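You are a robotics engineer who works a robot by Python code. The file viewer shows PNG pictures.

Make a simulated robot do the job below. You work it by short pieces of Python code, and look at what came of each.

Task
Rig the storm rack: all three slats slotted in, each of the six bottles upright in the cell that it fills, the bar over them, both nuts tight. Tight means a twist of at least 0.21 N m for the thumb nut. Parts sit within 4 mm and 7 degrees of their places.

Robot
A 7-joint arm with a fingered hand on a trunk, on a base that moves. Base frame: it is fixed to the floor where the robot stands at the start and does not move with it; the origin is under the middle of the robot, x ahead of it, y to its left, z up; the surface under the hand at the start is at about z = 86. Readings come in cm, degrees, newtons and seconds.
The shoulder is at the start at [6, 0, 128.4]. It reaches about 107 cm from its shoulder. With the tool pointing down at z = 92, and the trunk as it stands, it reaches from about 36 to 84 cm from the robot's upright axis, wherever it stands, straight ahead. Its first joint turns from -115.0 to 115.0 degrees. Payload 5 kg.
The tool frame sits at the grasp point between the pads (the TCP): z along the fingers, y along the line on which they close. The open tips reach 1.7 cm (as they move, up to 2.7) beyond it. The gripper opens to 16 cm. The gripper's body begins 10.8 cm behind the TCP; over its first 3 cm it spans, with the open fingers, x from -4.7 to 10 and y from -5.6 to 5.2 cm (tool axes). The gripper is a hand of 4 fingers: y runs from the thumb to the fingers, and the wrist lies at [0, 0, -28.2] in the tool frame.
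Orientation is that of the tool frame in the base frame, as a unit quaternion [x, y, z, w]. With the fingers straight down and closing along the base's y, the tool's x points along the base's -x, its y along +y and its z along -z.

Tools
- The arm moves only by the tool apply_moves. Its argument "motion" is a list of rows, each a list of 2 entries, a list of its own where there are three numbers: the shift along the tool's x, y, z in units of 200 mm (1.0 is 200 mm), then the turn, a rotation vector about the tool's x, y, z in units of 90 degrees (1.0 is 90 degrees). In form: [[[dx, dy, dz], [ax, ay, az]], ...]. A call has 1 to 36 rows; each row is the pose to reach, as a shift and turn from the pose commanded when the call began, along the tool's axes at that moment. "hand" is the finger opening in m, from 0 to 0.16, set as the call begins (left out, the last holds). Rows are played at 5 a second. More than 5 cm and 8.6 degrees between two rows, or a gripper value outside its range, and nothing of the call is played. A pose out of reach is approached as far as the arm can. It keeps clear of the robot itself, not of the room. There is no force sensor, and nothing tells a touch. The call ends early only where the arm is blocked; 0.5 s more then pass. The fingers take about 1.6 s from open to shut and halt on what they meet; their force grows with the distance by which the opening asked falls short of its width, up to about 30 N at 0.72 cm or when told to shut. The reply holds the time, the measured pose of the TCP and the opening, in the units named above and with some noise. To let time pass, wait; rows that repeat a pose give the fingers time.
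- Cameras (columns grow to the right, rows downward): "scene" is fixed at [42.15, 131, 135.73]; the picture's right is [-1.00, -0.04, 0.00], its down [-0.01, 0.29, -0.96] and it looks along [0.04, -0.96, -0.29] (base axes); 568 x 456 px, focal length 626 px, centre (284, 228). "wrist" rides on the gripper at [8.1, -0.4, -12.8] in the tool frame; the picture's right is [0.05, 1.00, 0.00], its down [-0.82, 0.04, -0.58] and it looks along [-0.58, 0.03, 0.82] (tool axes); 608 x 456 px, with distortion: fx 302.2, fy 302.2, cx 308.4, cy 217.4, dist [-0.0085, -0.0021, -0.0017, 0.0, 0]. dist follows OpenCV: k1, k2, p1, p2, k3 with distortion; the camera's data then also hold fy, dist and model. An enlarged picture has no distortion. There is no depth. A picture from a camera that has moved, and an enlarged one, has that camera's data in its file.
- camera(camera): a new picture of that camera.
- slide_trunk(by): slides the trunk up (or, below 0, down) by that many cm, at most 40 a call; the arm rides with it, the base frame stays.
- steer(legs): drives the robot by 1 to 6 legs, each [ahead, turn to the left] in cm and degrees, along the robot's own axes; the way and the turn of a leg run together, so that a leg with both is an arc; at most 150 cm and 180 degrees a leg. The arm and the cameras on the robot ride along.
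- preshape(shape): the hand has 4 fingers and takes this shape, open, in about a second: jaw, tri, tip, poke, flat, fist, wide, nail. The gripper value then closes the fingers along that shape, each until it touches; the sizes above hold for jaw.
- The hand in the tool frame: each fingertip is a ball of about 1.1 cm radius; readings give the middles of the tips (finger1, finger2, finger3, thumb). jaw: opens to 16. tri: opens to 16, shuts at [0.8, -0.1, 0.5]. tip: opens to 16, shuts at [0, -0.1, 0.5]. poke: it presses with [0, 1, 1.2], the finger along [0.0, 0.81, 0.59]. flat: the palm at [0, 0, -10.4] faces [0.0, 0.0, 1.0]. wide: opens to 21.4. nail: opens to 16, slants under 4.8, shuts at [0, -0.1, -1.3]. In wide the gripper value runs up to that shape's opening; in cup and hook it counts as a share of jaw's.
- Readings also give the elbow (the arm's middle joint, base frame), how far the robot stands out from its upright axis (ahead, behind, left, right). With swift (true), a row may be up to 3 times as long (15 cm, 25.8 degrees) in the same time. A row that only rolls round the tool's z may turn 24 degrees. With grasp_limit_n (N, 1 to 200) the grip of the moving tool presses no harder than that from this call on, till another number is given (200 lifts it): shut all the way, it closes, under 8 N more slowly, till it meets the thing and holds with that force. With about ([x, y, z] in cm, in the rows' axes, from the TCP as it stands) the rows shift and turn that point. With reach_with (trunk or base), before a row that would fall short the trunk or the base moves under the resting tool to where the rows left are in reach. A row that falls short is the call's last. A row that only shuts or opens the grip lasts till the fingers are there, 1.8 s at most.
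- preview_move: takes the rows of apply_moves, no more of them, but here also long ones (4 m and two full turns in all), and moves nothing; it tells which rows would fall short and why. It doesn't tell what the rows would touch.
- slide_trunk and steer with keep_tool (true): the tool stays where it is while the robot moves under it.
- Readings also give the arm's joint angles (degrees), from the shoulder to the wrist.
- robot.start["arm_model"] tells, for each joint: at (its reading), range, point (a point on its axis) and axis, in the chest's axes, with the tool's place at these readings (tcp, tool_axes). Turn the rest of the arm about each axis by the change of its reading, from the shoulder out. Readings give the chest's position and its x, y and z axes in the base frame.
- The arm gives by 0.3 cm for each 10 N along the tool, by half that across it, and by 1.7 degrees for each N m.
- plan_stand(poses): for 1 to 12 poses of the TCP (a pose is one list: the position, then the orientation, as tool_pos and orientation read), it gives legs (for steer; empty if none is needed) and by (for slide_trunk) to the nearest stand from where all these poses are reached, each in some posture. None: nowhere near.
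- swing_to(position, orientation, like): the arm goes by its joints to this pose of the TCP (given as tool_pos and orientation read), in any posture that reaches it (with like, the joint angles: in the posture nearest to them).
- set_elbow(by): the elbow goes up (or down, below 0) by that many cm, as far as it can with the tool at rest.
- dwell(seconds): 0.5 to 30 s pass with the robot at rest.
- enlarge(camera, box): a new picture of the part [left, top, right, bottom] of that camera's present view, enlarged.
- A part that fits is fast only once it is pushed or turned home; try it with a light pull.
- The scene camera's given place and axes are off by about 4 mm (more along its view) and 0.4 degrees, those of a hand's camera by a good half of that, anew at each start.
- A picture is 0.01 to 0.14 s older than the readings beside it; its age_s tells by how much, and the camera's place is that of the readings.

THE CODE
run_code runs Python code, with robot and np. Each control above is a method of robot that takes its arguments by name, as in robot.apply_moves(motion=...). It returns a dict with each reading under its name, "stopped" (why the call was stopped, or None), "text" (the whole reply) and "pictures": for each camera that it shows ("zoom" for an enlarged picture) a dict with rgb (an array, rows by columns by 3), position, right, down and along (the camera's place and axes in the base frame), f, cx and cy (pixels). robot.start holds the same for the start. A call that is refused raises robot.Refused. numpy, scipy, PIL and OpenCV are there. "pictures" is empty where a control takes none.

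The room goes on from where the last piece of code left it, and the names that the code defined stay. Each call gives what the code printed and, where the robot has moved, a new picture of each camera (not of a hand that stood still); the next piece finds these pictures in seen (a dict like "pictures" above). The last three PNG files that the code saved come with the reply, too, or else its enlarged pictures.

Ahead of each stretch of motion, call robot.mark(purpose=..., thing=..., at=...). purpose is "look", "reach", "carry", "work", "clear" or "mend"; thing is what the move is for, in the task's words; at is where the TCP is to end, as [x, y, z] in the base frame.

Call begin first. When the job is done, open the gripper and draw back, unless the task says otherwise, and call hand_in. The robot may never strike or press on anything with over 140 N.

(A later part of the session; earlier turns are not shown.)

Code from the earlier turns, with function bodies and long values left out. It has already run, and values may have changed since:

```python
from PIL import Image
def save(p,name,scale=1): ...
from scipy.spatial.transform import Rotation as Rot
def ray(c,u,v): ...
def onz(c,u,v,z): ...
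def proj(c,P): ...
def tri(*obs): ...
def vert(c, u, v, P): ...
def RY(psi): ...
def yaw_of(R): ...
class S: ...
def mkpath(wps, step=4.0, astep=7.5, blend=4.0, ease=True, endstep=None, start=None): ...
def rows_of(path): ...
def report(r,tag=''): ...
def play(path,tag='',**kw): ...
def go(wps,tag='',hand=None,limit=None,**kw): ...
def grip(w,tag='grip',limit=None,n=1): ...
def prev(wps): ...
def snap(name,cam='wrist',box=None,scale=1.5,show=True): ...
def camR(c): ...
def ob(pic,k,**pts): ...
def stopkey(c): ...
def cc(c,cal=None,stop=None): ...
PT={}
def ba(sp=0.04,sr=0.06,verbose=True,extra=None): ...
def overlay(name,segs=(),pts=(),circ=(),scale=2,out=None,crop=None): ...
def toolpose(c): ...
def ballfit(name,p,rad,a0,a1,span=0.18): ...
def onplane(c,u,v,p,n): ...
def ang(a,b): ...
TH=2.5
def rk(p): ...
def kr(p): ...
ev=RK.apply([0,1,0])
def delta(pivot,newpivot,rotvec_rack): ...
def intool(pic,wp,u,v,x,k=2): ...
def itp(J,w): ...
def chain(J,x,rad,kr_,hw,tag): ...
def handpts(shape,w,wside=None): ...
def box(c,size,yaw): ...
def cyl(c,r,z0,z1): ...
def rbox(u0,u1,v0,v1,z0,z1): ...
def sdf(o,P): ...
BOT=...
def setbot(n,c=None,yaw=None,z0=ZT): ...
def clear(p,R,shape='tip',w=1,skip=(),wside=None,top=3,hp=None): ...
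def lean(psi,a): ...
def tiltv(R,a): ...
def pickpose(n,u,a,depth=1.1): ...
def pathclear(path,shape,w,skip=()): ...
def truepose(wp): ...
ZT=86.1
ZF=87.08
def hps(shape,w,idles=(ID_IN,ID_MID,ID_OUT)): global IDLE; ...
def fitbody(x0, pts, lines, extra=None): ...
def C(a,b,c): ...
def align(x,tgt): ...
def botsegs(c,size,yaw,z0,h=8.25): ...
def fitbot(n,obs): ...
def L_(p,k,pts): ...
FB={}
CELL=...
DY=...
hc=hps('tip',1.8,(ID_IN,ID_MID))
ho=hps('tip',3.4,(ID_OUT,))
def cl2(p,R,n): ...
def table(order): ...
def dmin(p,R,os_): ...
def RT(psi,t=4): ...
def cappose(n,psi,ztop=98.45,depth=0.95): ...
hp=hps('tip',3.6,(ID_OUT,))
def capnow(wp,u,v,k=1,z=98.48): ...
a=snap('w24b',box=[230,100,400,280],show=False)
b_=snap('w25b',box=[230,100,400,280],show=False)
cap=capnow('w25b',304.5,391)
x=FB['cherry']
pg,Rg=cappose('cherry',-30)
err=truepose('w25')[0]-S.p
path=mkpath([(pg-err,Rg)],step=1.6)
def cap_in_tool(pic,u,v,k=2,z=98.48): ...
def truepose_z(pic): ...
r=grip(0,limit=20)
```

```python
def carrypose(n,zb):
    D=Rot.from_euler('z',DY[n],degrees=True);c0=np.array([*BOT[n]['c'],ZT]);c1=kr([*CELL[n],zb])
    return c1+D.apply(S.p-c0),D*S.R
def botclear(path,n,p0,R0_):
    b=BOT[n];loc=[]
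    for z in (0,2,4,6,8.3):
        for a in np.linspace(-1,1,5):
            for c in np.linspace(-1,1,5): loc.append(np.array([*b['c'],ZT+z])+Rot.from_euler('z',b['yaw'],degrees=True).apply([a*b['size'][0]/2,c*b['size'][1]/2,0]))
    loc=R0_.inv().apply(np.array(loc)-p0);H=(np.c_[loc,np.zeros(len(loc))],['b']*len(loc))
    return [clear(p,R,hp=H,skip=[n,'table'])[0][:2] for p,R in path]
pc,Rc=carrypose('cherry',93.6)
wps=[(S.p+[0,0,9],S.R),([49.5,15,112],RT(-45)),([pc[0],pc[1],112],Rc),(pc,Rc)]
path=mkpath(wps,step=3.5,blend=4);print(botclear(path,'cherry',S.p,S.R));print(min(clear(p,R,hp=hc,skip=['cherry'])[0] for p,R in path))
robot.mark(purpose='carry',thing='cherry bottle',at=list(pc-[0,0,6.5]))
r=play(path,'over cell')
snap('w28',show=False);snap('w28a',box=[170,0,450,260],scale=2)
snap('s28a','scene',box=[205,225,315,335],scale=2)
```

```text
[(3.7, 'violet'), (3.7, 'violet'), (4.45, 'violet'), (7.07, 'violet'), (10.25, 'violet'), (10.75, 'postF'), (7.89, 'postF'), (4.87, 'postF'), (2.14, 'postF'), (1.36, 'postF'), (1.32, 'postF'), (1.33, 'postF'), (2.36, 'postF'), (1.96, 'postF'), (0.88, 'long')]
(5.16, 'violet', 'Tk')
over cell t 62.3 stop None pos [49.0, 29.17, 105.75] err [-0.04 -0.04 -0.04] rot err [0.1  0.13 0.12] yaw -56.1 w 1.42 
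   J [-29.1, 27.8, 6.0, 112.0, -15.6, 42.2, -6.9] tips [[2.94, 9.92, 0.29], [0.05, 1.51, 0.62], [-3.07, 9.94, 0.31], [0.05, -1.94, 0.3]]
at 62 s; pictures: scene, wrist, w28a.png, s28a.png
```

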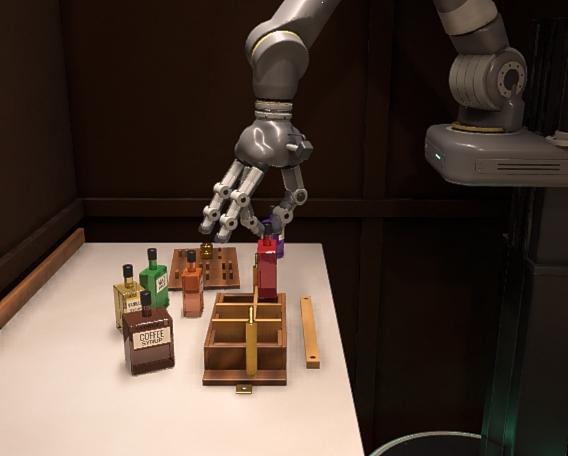

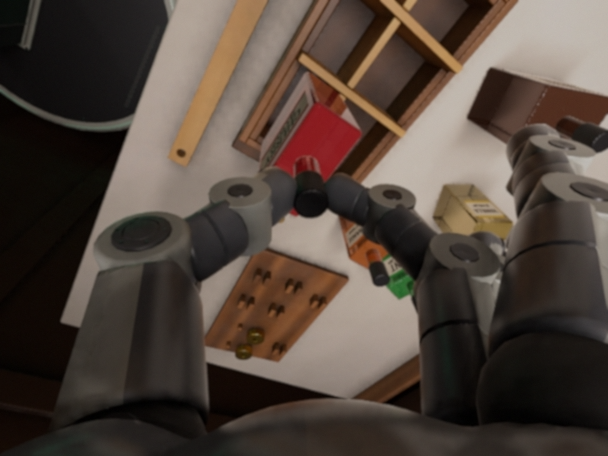

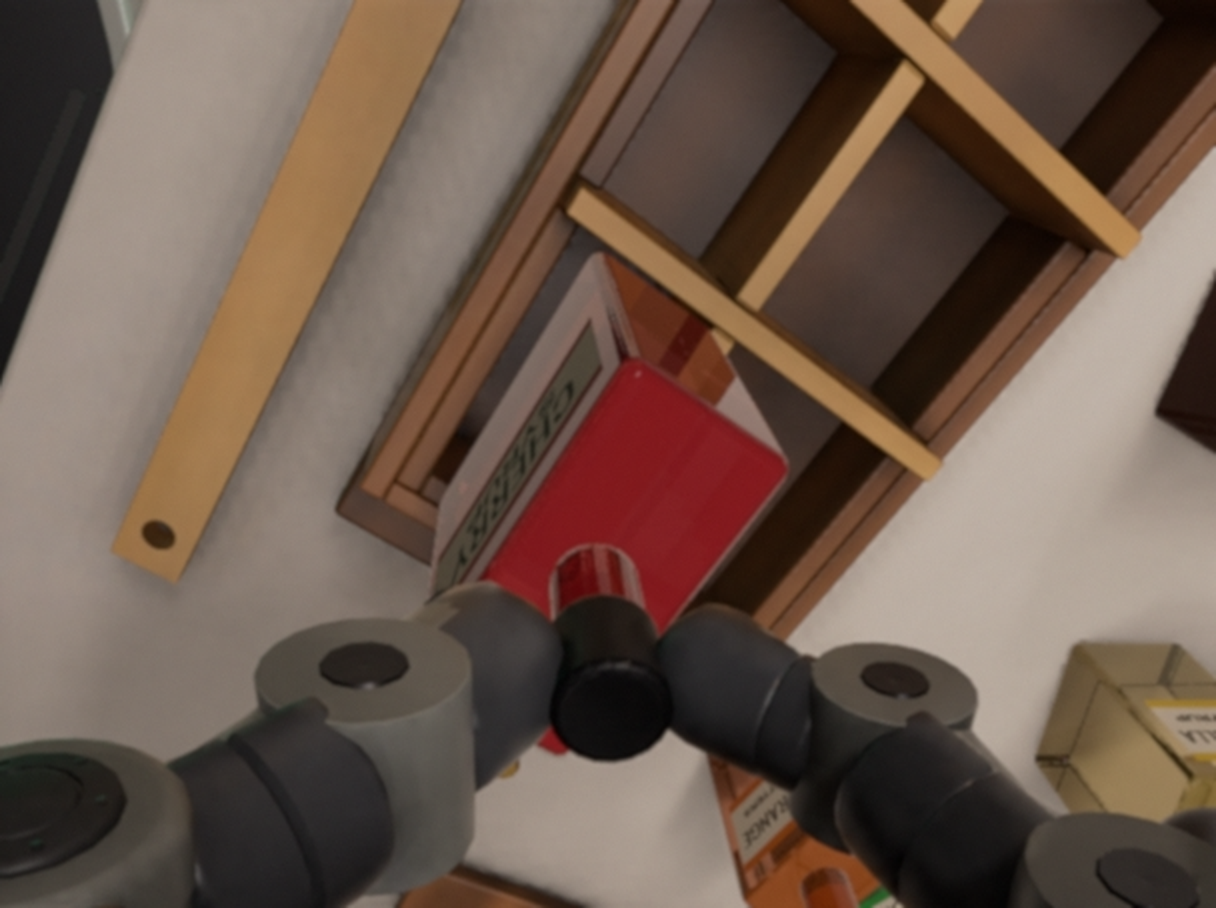

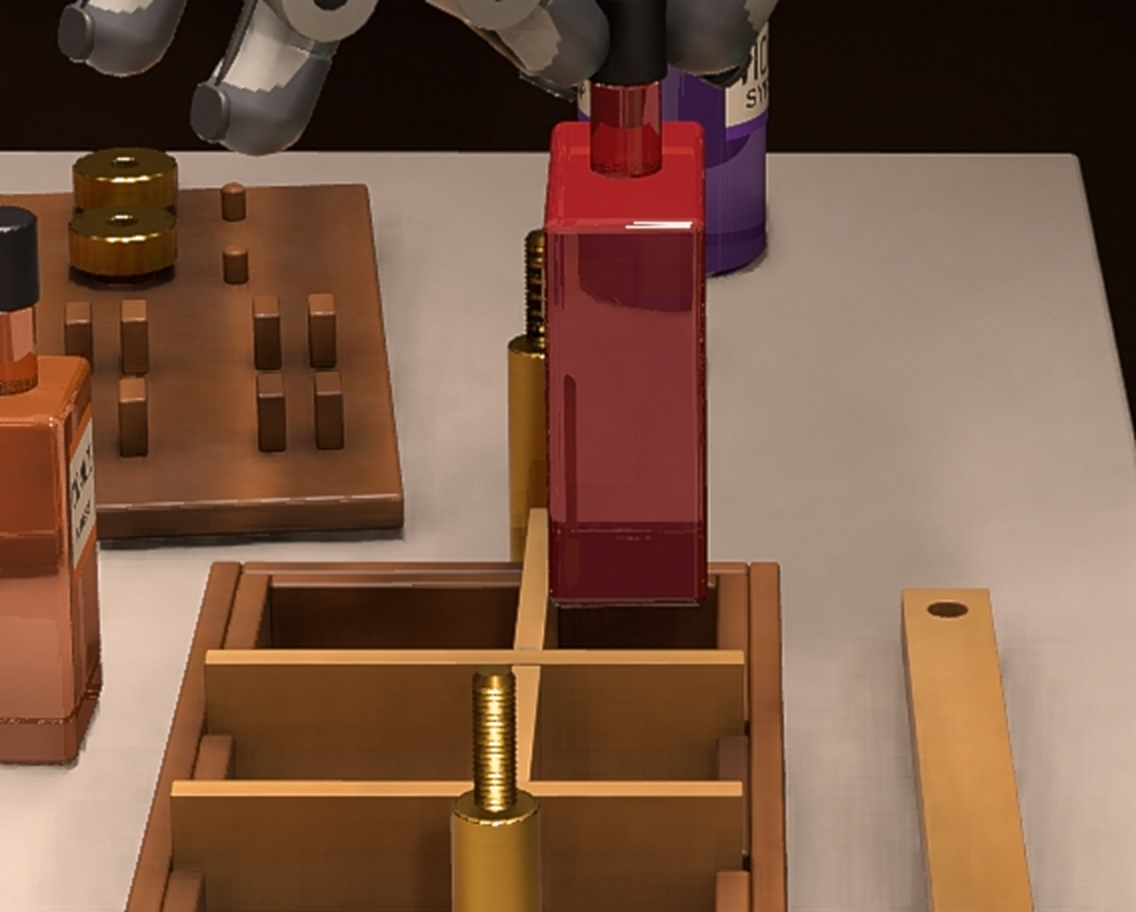

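```python
def fitheld(n,obs,zb,capobs=()):
    b=BOT[n];sx,sy=b['size'][0]-.1,b['size'][1]-.1;y0=b['yaw']+DY[n]-TH
    loc=[Rot.from_euler('z',y0,degrees=True).apply([a*sx/2,c*sy/2,z]) for z in (0,8.27) for a,c in[(-1,-1),(1,-1),(1,1),(-1,1)]]
    W=np.array([kr(np.array([*CELL[n],zb])+l) for l in loc])
    pts=[(p,loc[np.linalg.norm(proj(cc(p),W)-[u/k,v/k],axis=1).argmin()],u,v,k) for p,k,u,v in obs]+[(p,np.array([0,0,12.38]),u,v,k) for p,k,u,v in capobs]
    x=fitbody([*CELL[n],zb,0,0,0],pts,[]);print(n,'offset',x[:2]-CELL[n],'zb %.2f'%x[2],'rot',x[3:]);return x
ob('w28a',2,holeF=(158,535),farR=(362,489))
ba(sp=0.07,sr=0.08,verbose=False);O=PT['inNR'].copy();O[2]=0
x=fitheld('cherry',L_('w28a',2,[(598,252),(634,358),(790,466)])+L_('s28a',2,[(547,222),(704,222),(551,603),(706,603),(555,124),(702,124)]),93.7,L_('w28a',2,[(611,710)]))
w=cc('w28a');print('x1 ends',[rk(onz(w,u/2,v/2,92.72)) for u,v in[(565,211),(582,186),(925,482),(943,463)]],'x2',[rk(onz(w,u/2,v/2,92.72)) for u,v in[(1123,259),(1141,238)]],'long',[rk(onz(w,u/2,v/2,92.72)) for u,v in[(737,296),(757,309),(903,60),(924,78)]])
```

```text
cost 54.52384798384468 n 182 
wrist [-0.17  0.12  0.34 -0.04 -0.01 -0.2 ] [0.05 0.09 0.13 0.08 0.08 0.08] 
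scene [-0.04 -0.32 -0.23  0.06  0.21 -0.01] [0.15 0.2  0.24 0.08 0.07 0.09]
big []
res [ 1.2  0.4  0.2 -0.1  0.2 -0.4  2.3  0.8 -0.5  0.7  1.8  1.  -1.6  0.7  1.6 -0.7 -0.6 -0.8  0.4  2. ]
cherry offset [0.06 0.15] zb 93.79 rot [ 0.27 -0.19  0.79]
x1 ends [array([ -0.68, -11.38,  92.72]), array([ -0.64, -10.78,  92.72]), array([ 10.41, -11.4 ,  92.72]), array([ 10.44, -10.78,  92.72])] x2 [array([10.49, -5.01, 92.72]), array([10.49, -4.49, 92.72])] long [array([  3.54, -10.63,  92.72]), array([  4.11, -10.59,  92.72]), array([ 3.55, -5.16, 92.72]), array([ 4.14, -5.13, 92.72])]
at 62 s; pictures: none, as the robot has not moved
```

```python
CELL.update(cherry=(1.75,-15.0),mint=(1.75,-7.9),orange=(1.75,-2.24),violet=(7.02,-7.9))
def lower(n,x,f=1.0):
    xx=np.array(x[:6],float);xx[3:5]*=0.6
    p1,R1=align(xx,[*CELL[n],x[2]-0.45]);e0=S.last['tool_pos'][2]-S.p[2];tot=x[2]-0.45-ZF
    r=play([(p1,R1)]+[(p1-[0,0,d],R1) for d in (0.6,1.5,2.5)],'rim')
    e=r['tool_pos'][2]-S.p[2]
    if e-e0>0.25 or abs(r['width']-1.42)>0.25: print('CAUGHT?',e,e0);return False
    r=go([(p1-[0,0,tot+0.08],R1)],'down',step=1.5,endstep=0.3);return True
lower('cherry',x)
snap('w29',show=False);snap('w29a',box=[170,0,450,260],scale=2)
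snap('s29a','scene',box=[205,250,315,360],scale=2)
```

```text
rim t 63.5 stop None pos [48.98, 29.31, 102.61] err [-0.    0.22 -0.23] rot err [ 0.23 -0.06  0.14] yaw -56.9 w 1.42 
   J [-29.6, 31.1, 5.5, 112.3, -15.0, 38.0, -4.4] tips [[2.94, 9.92, 0.29], [0.05, 1.51, 0.62], [-3.07, 9.94, 0.31], [0.05, -1.94, 0.3]]
down t 64.8 stop None pos [48.97, 28.93, 99.11] err [-0.01 -0.16  0.11] rot err [ 0.38 -0.27  0.14] yaw -56.9 w 1.46 
   J [-29.9, 35.1, 4.9, 112.5, -14.3, 33.0, -2.5] tips [[2.94, 9.92, 0.29], [-0.05, 1.5, 0.49], [-3.07, 9.94, 0.31], [0.05, -1.94, 0.3]]
at 65 s; pictures: scene, wrist, w29a.png, s29a.png
```

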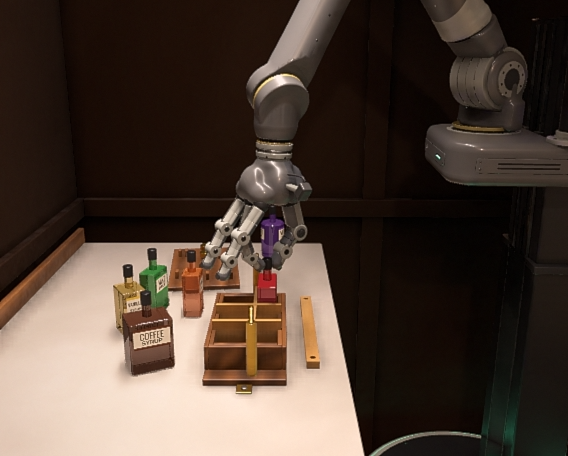

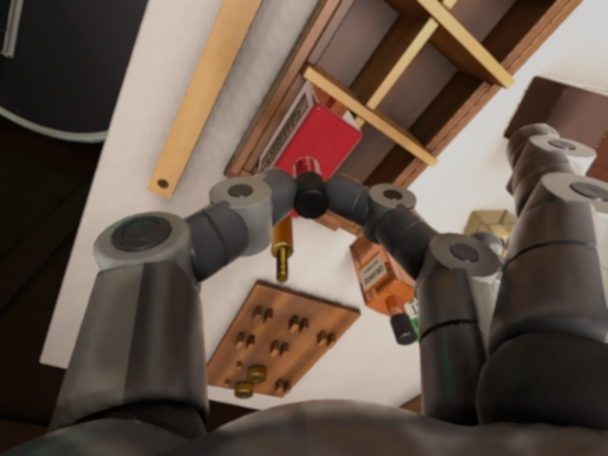

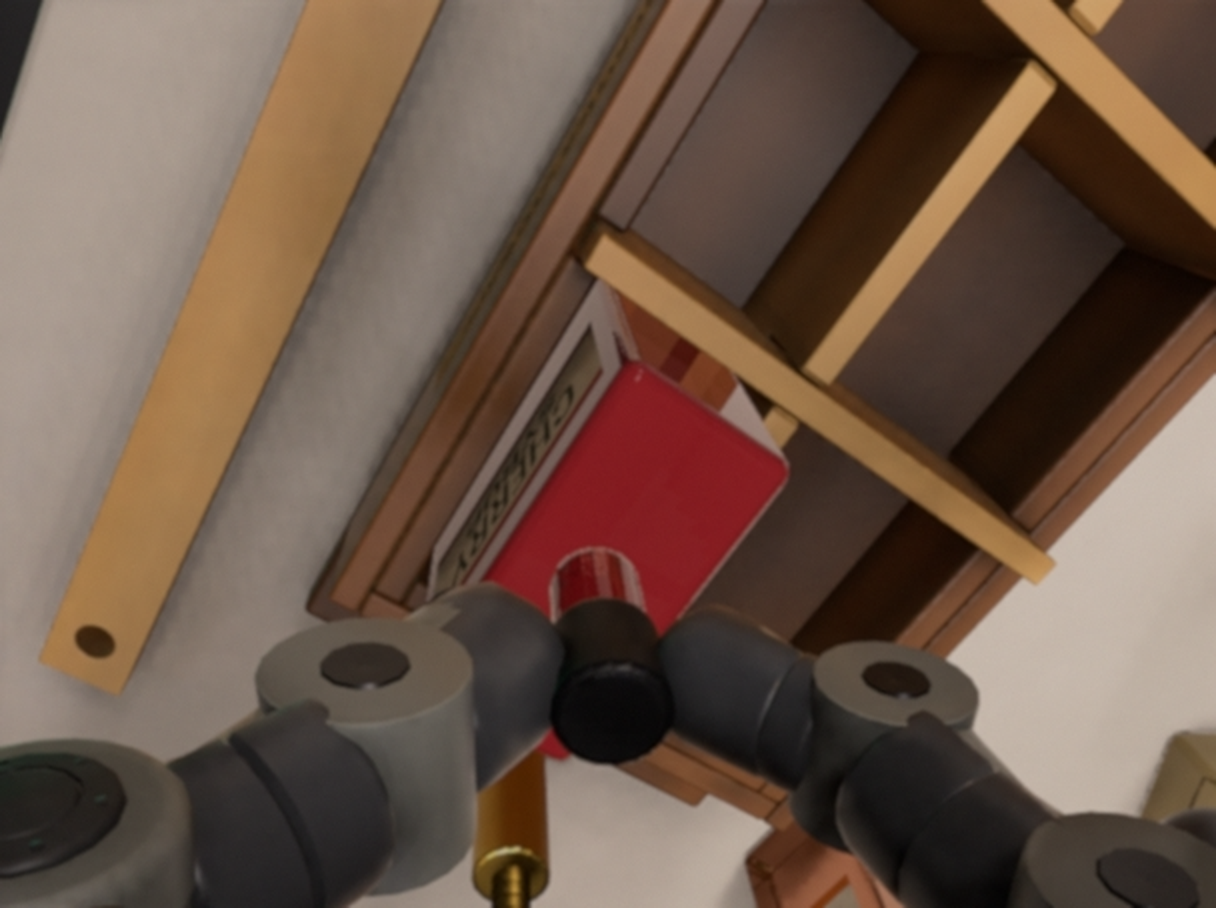

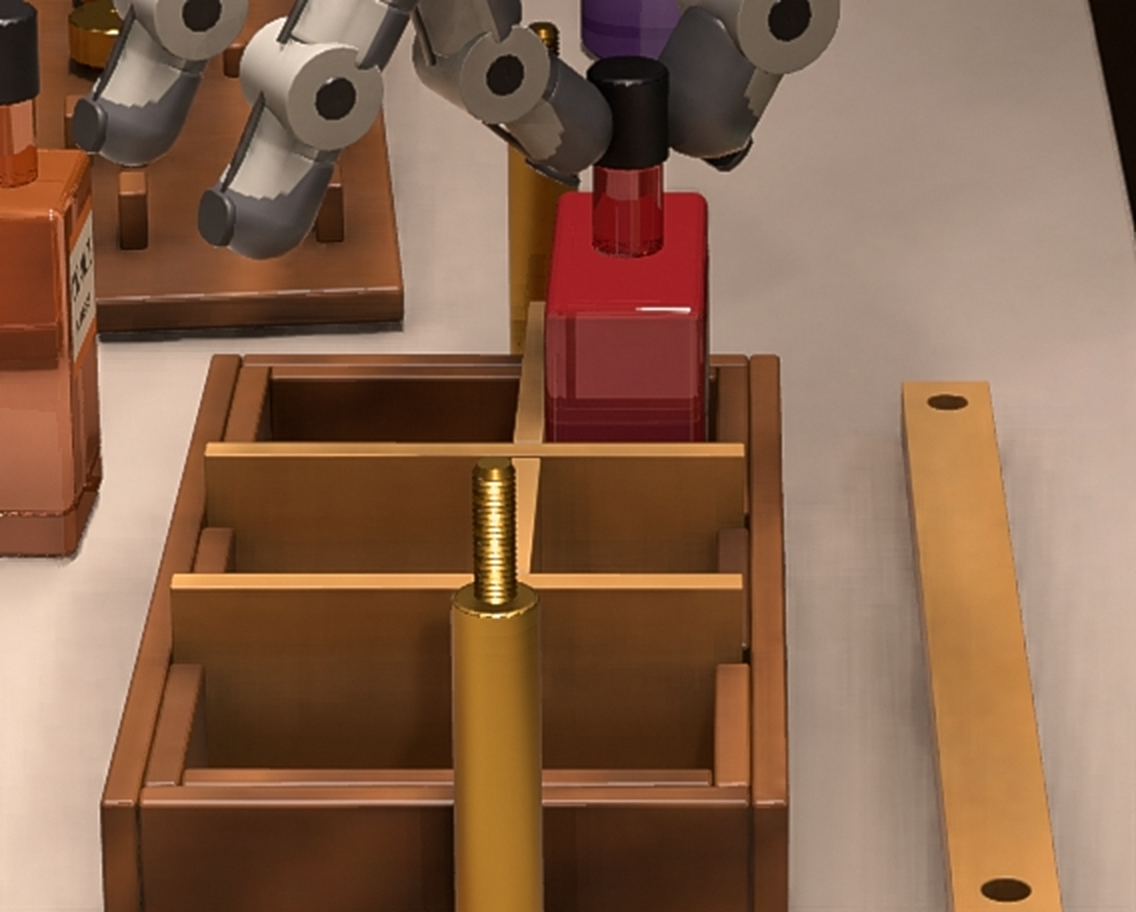

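```python
s29=cc('s29a');print('cap edges',[rk(onplane(s29,u/2,v/2,kr([0,-15,0]),ev)) for u,v in[(587,72),(669,72),(627,69)]])
robot.mark(purpose='clear',thing='cherry bottle',at=list(S.p+[0,0,5]))
r=grip(3.2,'release')
setbot('cherry',kr([*CELL['cherry'],0])[:2],BOT['cherry']['yaw']+DY['cherry'],ZF)
pg,Rg=cappose('mint',-60,ztop=98.53)
wps=[(S.p+[0,0,5.5],S.R),(pg+[0,0,6],Rg),(pg+[0,0,3.4],Rg)]
path=mkpath(wps,blend=3);print([clear(p,R,hp=ho)[0] for p,R in path])
robot.mark(purpose='reach',thing='mint bottle',at=list(pg))
r=play(path,'above mint')
snap('w30',show=False);snap('w30a',box=[170,0,450,260],scale=2)
snap('s30a','scene',box=[105,215,305,385],scale=2)
```

```text
cap edges [array([  2.69, -15.  ,  99.65]), array([  0.98, -15.  ,  99.65]), array([  1.86, -15.  ,  99.72])]
release t 66.3 stop None pos [48.88, 29.11, 98.72] err [-0.1   0.02 -0.28] rot err [ 0.23 -0.06  0.14] yaw -56.9 w 3.32 
   J [-30.0, 35.5, 4.9, 112.5, -14.3, 32.7, -2.4] tips [[3.04, 12.26, -1.3], [0.03, 2.57, 0.6], [-3.03, 12.35, -1.41], [0.0, -2.91, 0.36]]
[(1.04, 'cherry', 'Ttip'), (3.01, 'cherry', 'Tnail'), (4.08, 'cherry', 'Tnail'), (5.37, 'postF', 'Tnail'), (4.62, 'orange', 'F2nail'), (3.62, 'orange', 'Tnail'), (3.84, 'mint', 'F2nail'), (3.32, 'mint', 'Tnail'), (1.88, 'mint', 'Ttip')]
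above mint t 68.7 stop None pos [71.03, 21.58, 101.33] err [-0.05 -0.04 -0.14] rot err [-0.06 -0.04  0.1 ] yaw -59.9 w 3.35 
   J [-16.1, 51.5, 3.0, 75.4, -17.4, 57.4, -26.2] tips [[3.04, 12.26, -1.3], [0.03, 2.57, 0.6], [-3.03, 12.35, -1.41], [0.0, -2.91, 0.36]]
at 69 s; pictures: scene, wrist, w30a.png, s30a.png
```

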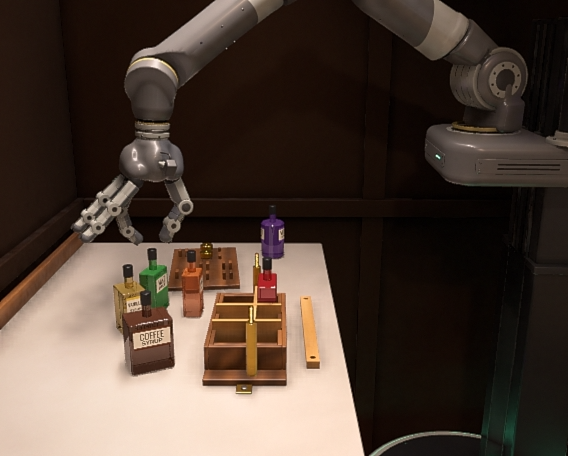

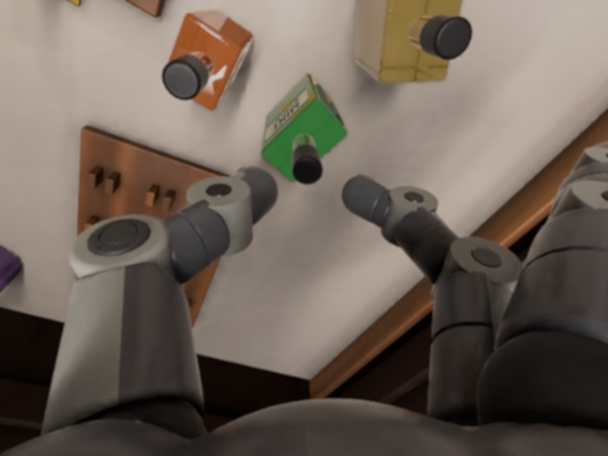

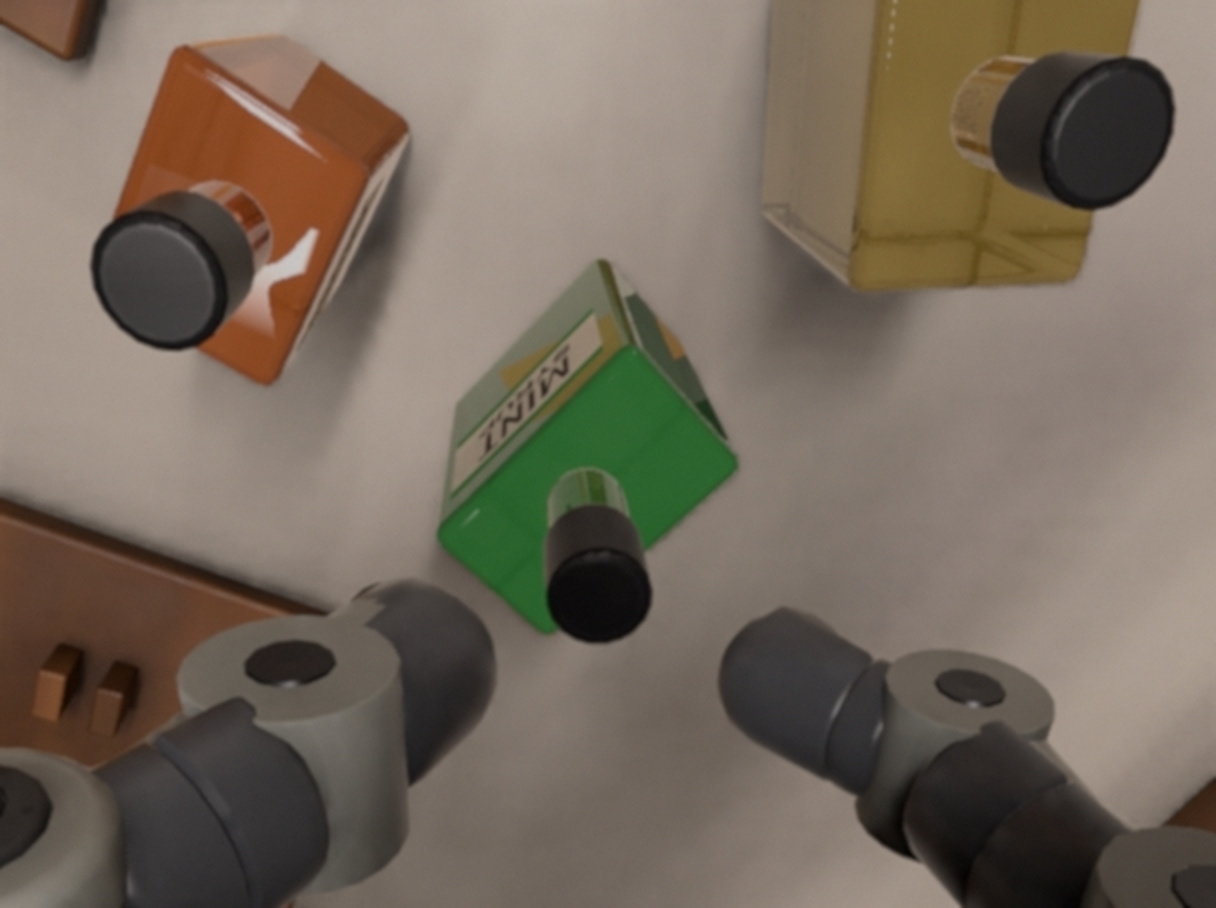

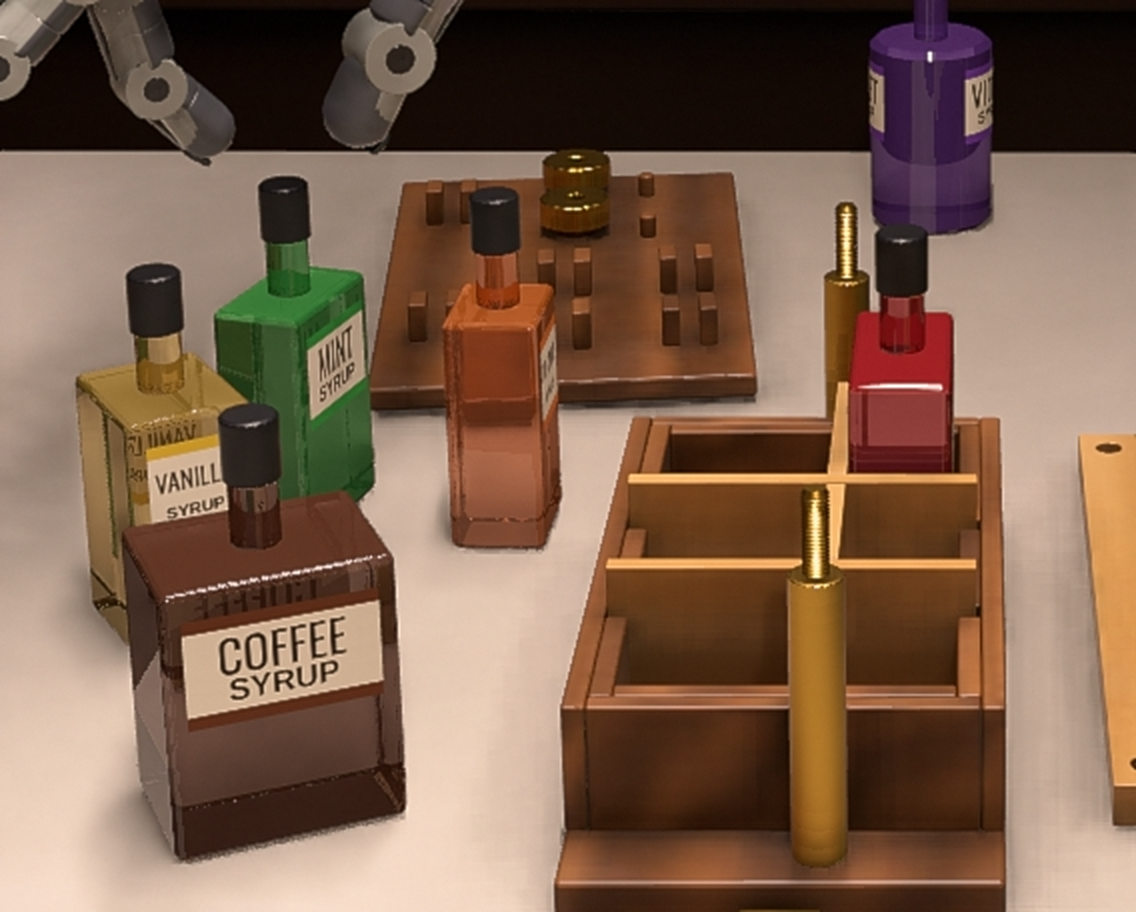

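```python
ob('w30a',2,micap=(598,595),orcap=(158,280),vacap=(1108,133));ob('s30a',2,micap=(283,184),orcap=(494,195),vacap=(152,272))
ba(sp=0.07,sr=0.08,verbose=False);O=PT['inNR'].copy();O[2]=0
print(PT['micap'],PT['orcap'],PT['vacap'])
x=fitbot('mint',L_('w30a',2,[(633,345),(739,464),(438,535),(545,634),(602,259),(456,405)])+L_('g',1.5,[(325,163),(401,175),(461,124)]))
BOT['mint'].update(c=(x[:2]+PT['micap'][:2])/2,yaw=x[2]);DY['mint']=2.5-x[2]
x=fitbot('orange',L_('w30a',2,[(179,45),(368,170),(271,386),(410,128)])+L_('w8b',2,[(207,586),(349,596),(156,750),(133,450),(93,585)])+L_('g',1.5,[(533,175),(622,176),(632,138),(540,376),(626,376)]))
BOT['orange'].update(c=(x[:2]+PT['orcap'][:2])/2,yaw=x[2]);DY['orange']=2.5-x[2]
PIN=np.array([0,-0.17,0.48])
def descend(n,psi,wp,ztop):
    pg,Rg=cappose(n,psi,ztop=ztop);err=truepose(wp)[0]-S.p;err[2]=-0.2
    r=go([(pg-err,Rg)],'at '+n,step=2.0);print('target',pg);return r
descend('mint',-60,'w30',PT['micap'][2])
snap('w31',show=False);snap('w31a',box=[210,90,410,260],scale=2)
```

```text
cost 57.445218627802475 n 189 
wrist [-0.16  0.15  0.3  -0.02 -0.04 -0.21] [0.05 0.09 0.13 0.08 0.08 0.07] 
scene [-0.1  -0.33 -0.32  0.07  0.23 -0.06] [0.14 0.2  0.22 0.08 0.07 0.09]
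big []
[70.97 21.65 98.55] [63.47 22.48 98.54] [73.03 30.64 98.57]
mint [ 71.    21.65 -14.05   3.02   5.16  94.51] rms 1.3 [np.int64(7), np.int64(6), np.int64(4), np.int64(5), np.int64(3), np.int64(0), np.int64(6), np.int64(7), np.int64(4)]
orange [63.52 22.44  0.96  3.09  3.97 94.44] rms 1.8 [np.int64(7), np.int64(6), np.int64(5), np.int64(2), np.int64(7), np.int64(6), np.int64(4), np.int64(3), np.int64(0), np.int64(6), np.int64(7), np.int64(4), np.int64(2), np.int64(3)]
at mint t 69.8 stop None pos [71.04, 21.73, 98.07] err [-0.08 -0.04 -0.22] rot err [-0.06 -0.04  0.1 ] yaw -59.9 w 3.35 
   J [-16.3, 54.5, 3.0, 74.9, -16.8, 54.5, -25.0] tips [[3.04, 12.26, -1.3], [0.03, 2.57, 0.6], [-3.03, 12.35, -1.41], [0.0, -2.91, 0.36]]
target [71.1  21.72 98.09]
at 70 s; pictures: scene, wrist, w31a.png
```

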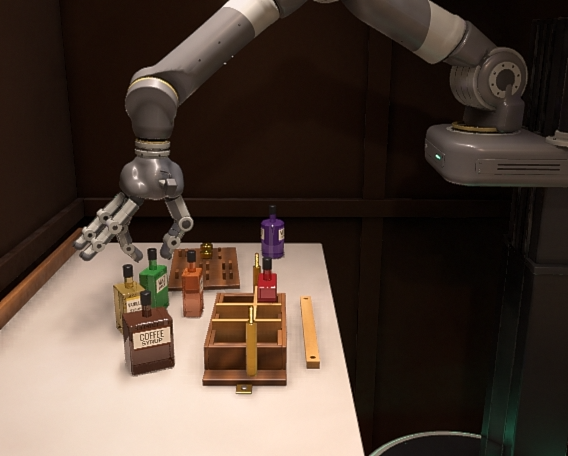

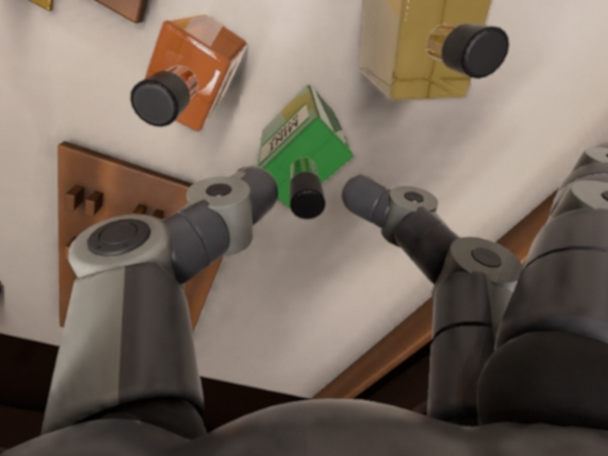

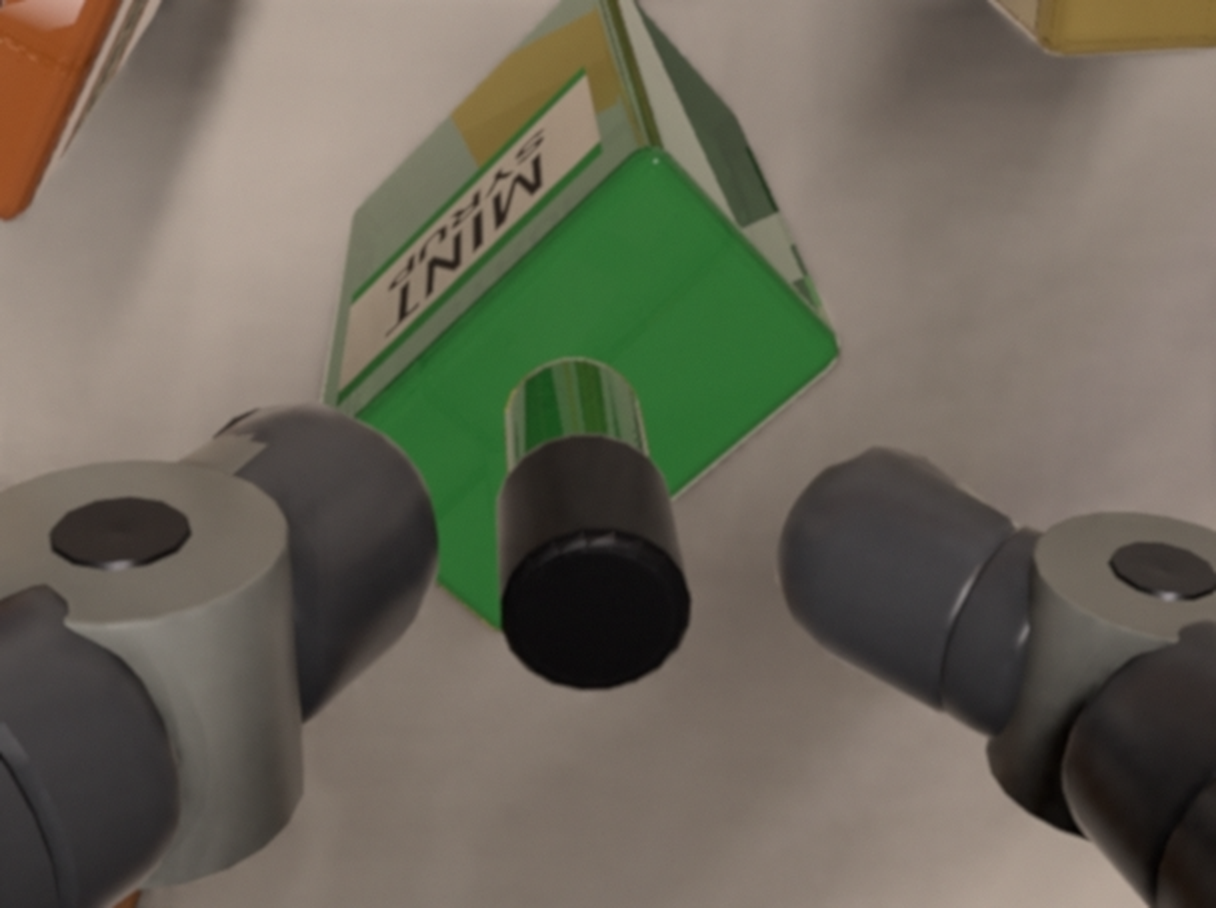

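```python
CELL.update(mint=(1.70,-7.9),orange=(1.70,-2.24))
r=grip(0,limit=20)
snap('w32',show=False)
assert 1.2<r['width']<1.7
def carry(n,zb=93.6,zhi=112.6,via=None,rise=None):
    pc,Rc=carrypose(n,zb)
    wps=[([S.p[0],S.p[1],rise or zhi],S.R)]+(via or [])+[([pc[0],pc[1],zhi],Rc),(pc,Rc)]
    path=mkpath(wps,step=3.5,blend=3.5);bc=botclear(path,n,S.p,S.R);print(bc);hcl=min(clear(p,R,hp=hc,skip=[n])[0] for p,R in path);print(hcl)
    assert min(bc)[0]>0.6 and hcl[0]>0.8
    robot.mark(purpose='carry',thing=n+' bottle',at=list(pc-[0,0,6.5]))
    return play(path,'over cell')
carry('mint')
snap('w33',show=False);snap('w33a',box=[170,0,450,260],scale=2)
snap('s33a','scene',box=[205,235,315,345],scale=2)
```

```text
grip t 71.7 stop None pos [71.06, 21.75, 98.1] err [-0.06 -0.02 -0.19] rot err [-0.06 -0.04  0.1 ] yaw -59.9 w 1.45 
   J [-16.3, 54.5, 3.1, 74.9, -16.8, 54.5, -25.0] tips [[3.06, 11.01, -0.28], [-0.08, 1.54, 0.47], [-3.0, 10.94, -0.25], [-0.01, -1.88, 0.36]]
[(3.38, 'vanilla'), (3.38, 'vanilla'), (3.38, 'vanilla'), (4.79, 'vanilla'), (3.49, 'orange'), (1.91, 'orange'), (1.97, 'orange'), (3.05, 'orange'), (5.74, 'orange'), (3.84, 'cherry'), (2.09, 'cherry'), (2.87, 'cherry'), (2.25, 'cherry'), (1.13, 'cherry'), (0.89, 'long')]
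(3.41, 'vanilla', 'F1tip')
over cell t 75.2 stop None pos [48.62, 36.32, 105.67] err [-0.    0.01 -0.12] rot err [-0.28  0.35  0.02] yaw -43.4 w 1.44 
   J [-32.9, 32.7, 9.1, 103.6, -19.1, 47.3, -13.6] tips [[2.95, 9.75, 0.41], [-0.08, 1.54, 0.47], [-3.01, 9.67, 0.41], [-0.01, -1.88, 0.36]]
at 75 s; pictures: scene, wrist, w33a.png, s33a.png
```

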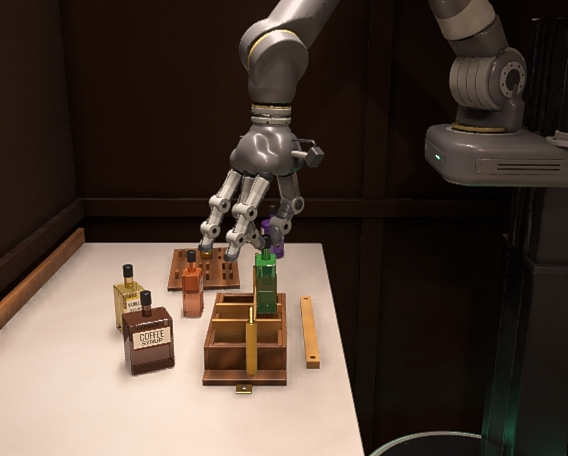

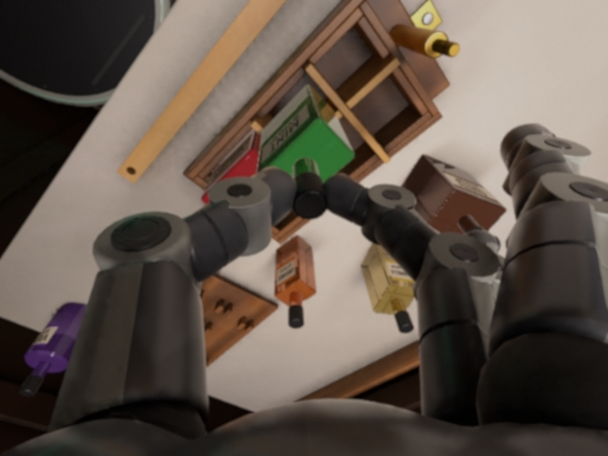

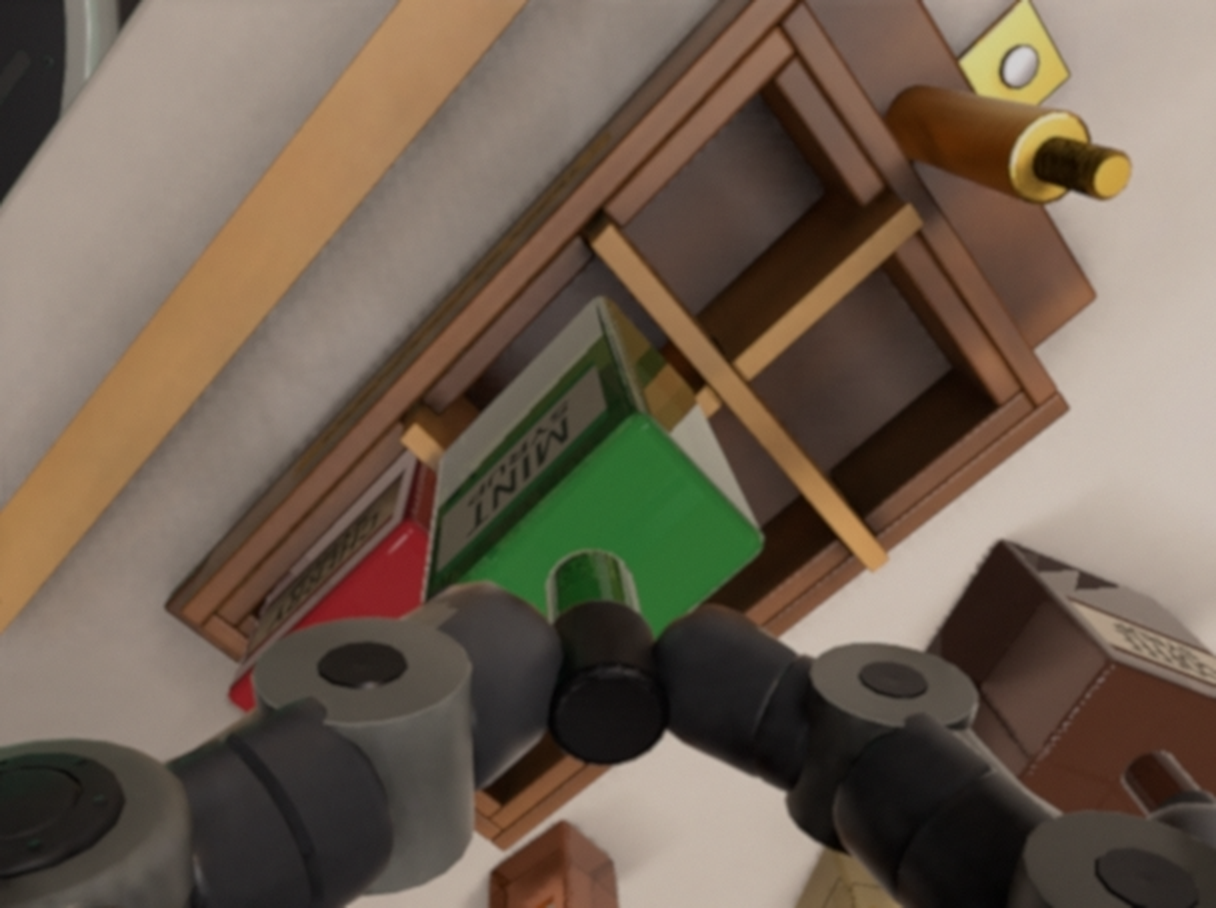

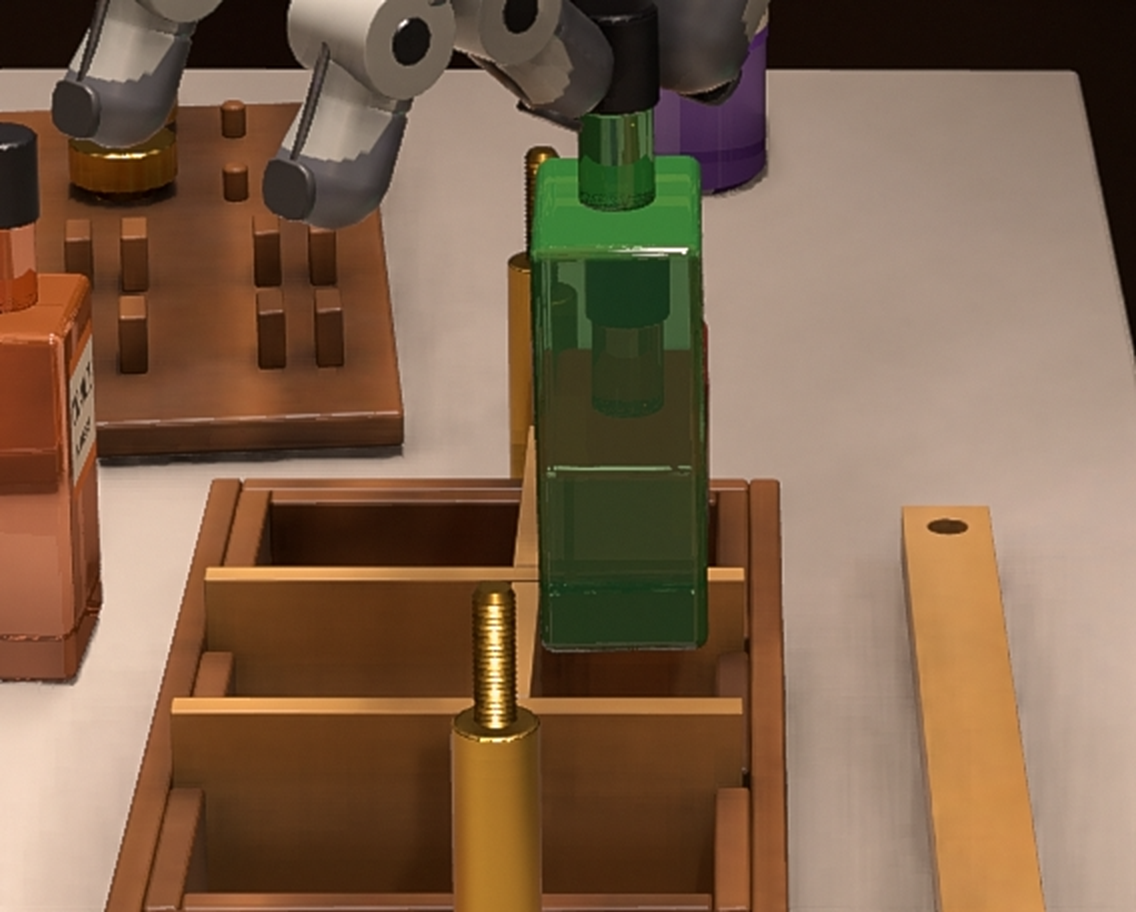

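```python
ob('w33a',2,postN=(1111,175),nearL=(1068,407),farL=(503,850),farR=(183,613))
ba(sp=0.07,sr=0.08,verbose=False);O=PT['inNR'].copy();O[2]=0
BOT['mint']['size']=(3.14,5.24)
x=fitheld('mint',L_('w33a',2,[(601,296),(642,413),(764,541),(441,458)])+L_('s33a',2,[(533,251),(698,251),(543,650),(706,648),(541,159),(698,158)]),93.6,L_('w33a',2,[(608,713)]))
print(rk(PT['postN']),rk(PT['postF']),rk(PT['gr2a']),rk(PT['gl2a']))
```

```text
cost 62.1726071606831 n 193 
wrist [-0.16  0.15  0.28 -0.03 -0.03 -0.19] [0.05 0.09 0.13 0.08 0.08 0.07] 
scene [-0.11 -0.34 -0.26  0.07  0.23 -0.05] [0.14 0.19 0.22 0.08 0.07 0.09]
big []
res [ 0.1  0.1  0.1  0.1 -0.9  0.6  1.1  0.3  1.9  0.8 -0.5 -0.3  1.6  0.  -1.7 -0.   1.8  0.4 -0.4 -0.1  1.2  0.6]
mint offset [ 0.07 -0.13] zb 93.79 rot [-0.81  0.63  0.38]
[ 3.86  2.61 98.63] [  3.9  -21.21  98.51] [-0.06 -5.17 91.29] [ 9.87 -5.17 91.31]
at 75 s; pictures: none, as the robot has not moved
```

```python
ZF=87.17
ok=lower('mint',x)
snap('w34',show=False)
snap('s34a','scene',box=[205,250,315,360],scale=2)
```

```text
rim t 76.3 stop None pos [48.44, 36.35, 102.6] err [-0.03  0.02 -0.25] rot err [-0.22  0.25 -0.01] yaw -43.8 w 1.44 
   J [-33.4, 35.2, 8.6, 105.0, -18.4, 42.0, -10.8] tips [[2.95, 9.75, 0.41], [-0.08, 1.54, 0.47], [-3.01, 9.67, 0.41], [-0.01, -1.88, 0.36]]
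down t 77.4 stop None pos [48.46, 36.39, 99.27] err [-0.01  0.06  0.17] rot err [-0.15  0.11 -0.12] yaw -43.9 w 1.47 
   J [-33.9, 38.9, 8.0, 104.8, -18.0, 37.6, -8.9] tips [[2.95, 9.75, 0.41], [-0.08, 1.54, 0.47], [-3.01, 9.67, 0.41], [-0.01, -1.88, 0.36]]
at 77 s; pictures: scene, wrist, s34a.png
```

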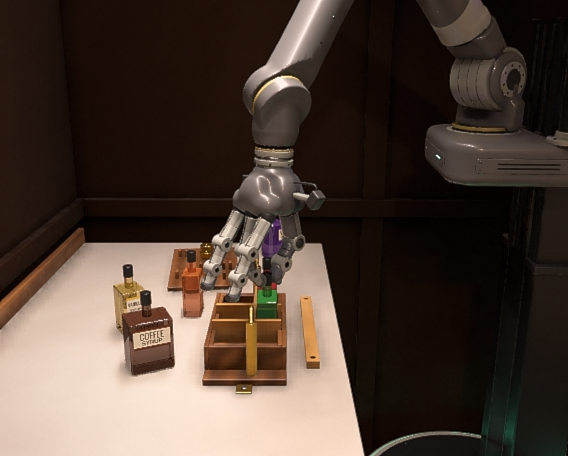

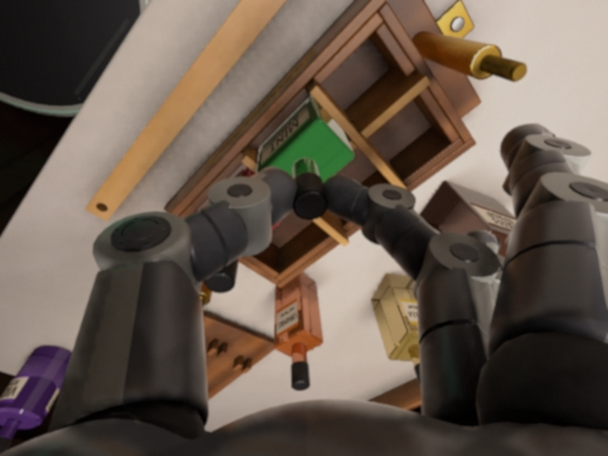

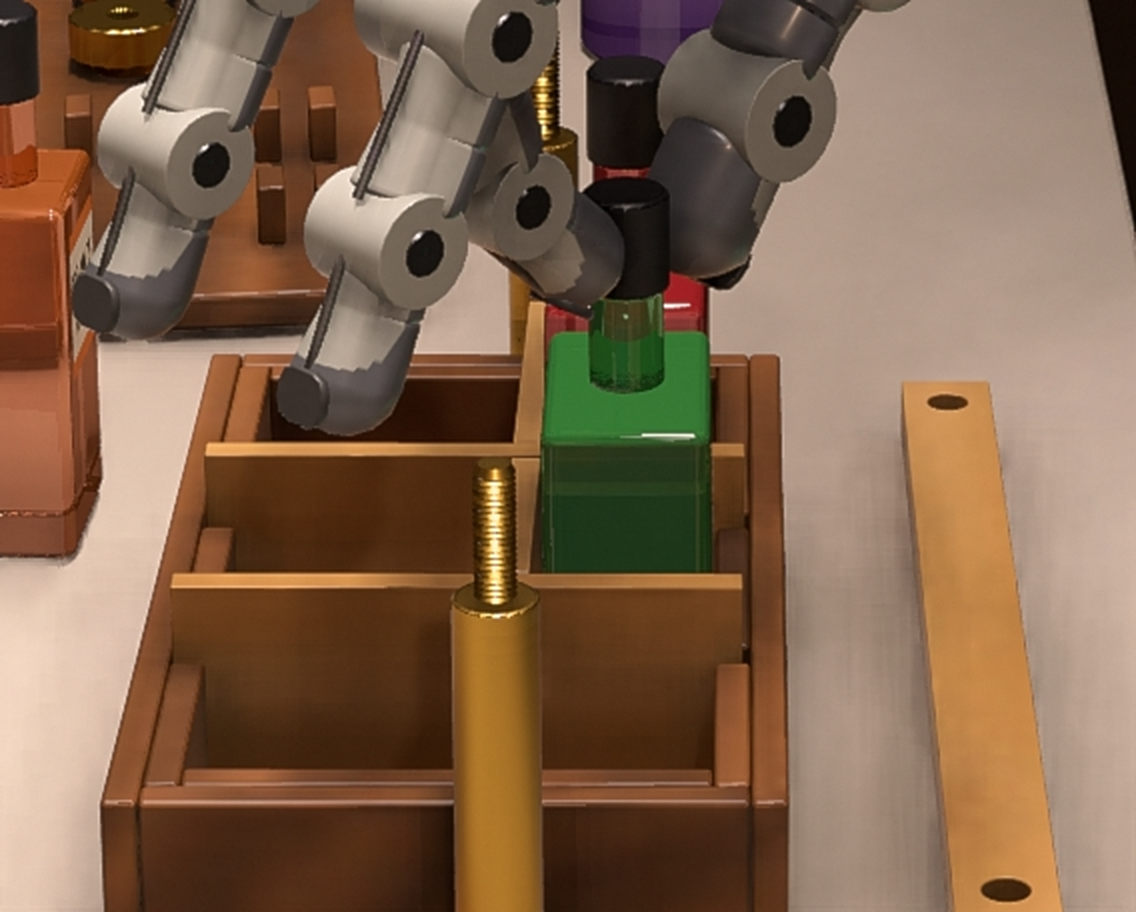

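```python
def release_to(prevn,n,psi,ztop,extra=None):
    robot.mark(purpose='clear',thing=prevn+' bottle',at=list(S.p+[0,0,5]))
    grip(3.2,'release')
    setbot(prevn,kr([*CELL[prevn],0])[:2],BOT[prevn]['yaw']+DY[prevn],87.25)
    pg,Rg=cappose(n,psi,ztop=ztop)
    wps=[(S.p+[0,0,5.5],S.R)]+(extra or [])+[(pg+[0,0,6],Rg),(pg+[0,0,3.4],Rg)]
    path=mkpath(wps,blend=3);cl=[clear(p,R,hp=ho)[0] for p,R in path];print(cl);assert min(cl)[0]>0.6
    robot.mark(purpose='reach',thing=n+' bottle',at=list(pg))
    return play(path,'above '+n)
release_to('mint','orange',-97,98.54)
snap('w35',show=False);snap('w35a',box=[170,0,450,260],scale=2)
snap('s35a','scene',box=[105,215,305,385],scale=2)
```

```text
release t 78.9 stop None pos [48.48, 36.45, 98.83] err [ 0.01  0.12 -0.27] rot err [-0.05  0.06 -0.12] yaw -43.9 w 3.32 
   J [-34.0, 39.1, 7.9, 105.2, -17.9, 36.9, -8.5] tips [[3.1, 12.48, -1.36], [-0.01, 2.52, 0.56], [-2.99, 11.89, -0.97], [-0.06, -2.85, 0.33]]
[(0.92, 'mint', 'Ttip'), (3.13, 'mint', 'Tnail'), (3.54, 'cherry', 'Tnail'), (3.11, 'cherry', 'Tnail'), (3.53, 'cherry', 'Tnail'), (4.88, 'cherry', 'Tnail'), (5.47, 'orange', 'F2nail'), (4.03, 'orange', 'F2nail'), (3.86, 'orange', 'F2nail'), (3.18, 'orange', 'Tnail'), (1.83, 'orange', 'Ttip')]
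above orange t 81.6 stop None pos [63.73, 22.5, 101.23] err [ 0.1   0.06 -0.25] rot err [0.16 0.01 0.11] yaw -96.9 w 3.33 
   J [-26.1, 43.4, -5.5, 91.6, -9.6, 48.4, 14.1] tips [[3.04, 12.5, -1.55], [-0.01, 2.52, 0.56], [-3.03, 12.4, -1.52], [-0.06, -2.85, 0.33]]
at 82 s; pictures: scene, wrist, w35a.png, s35a.png
```

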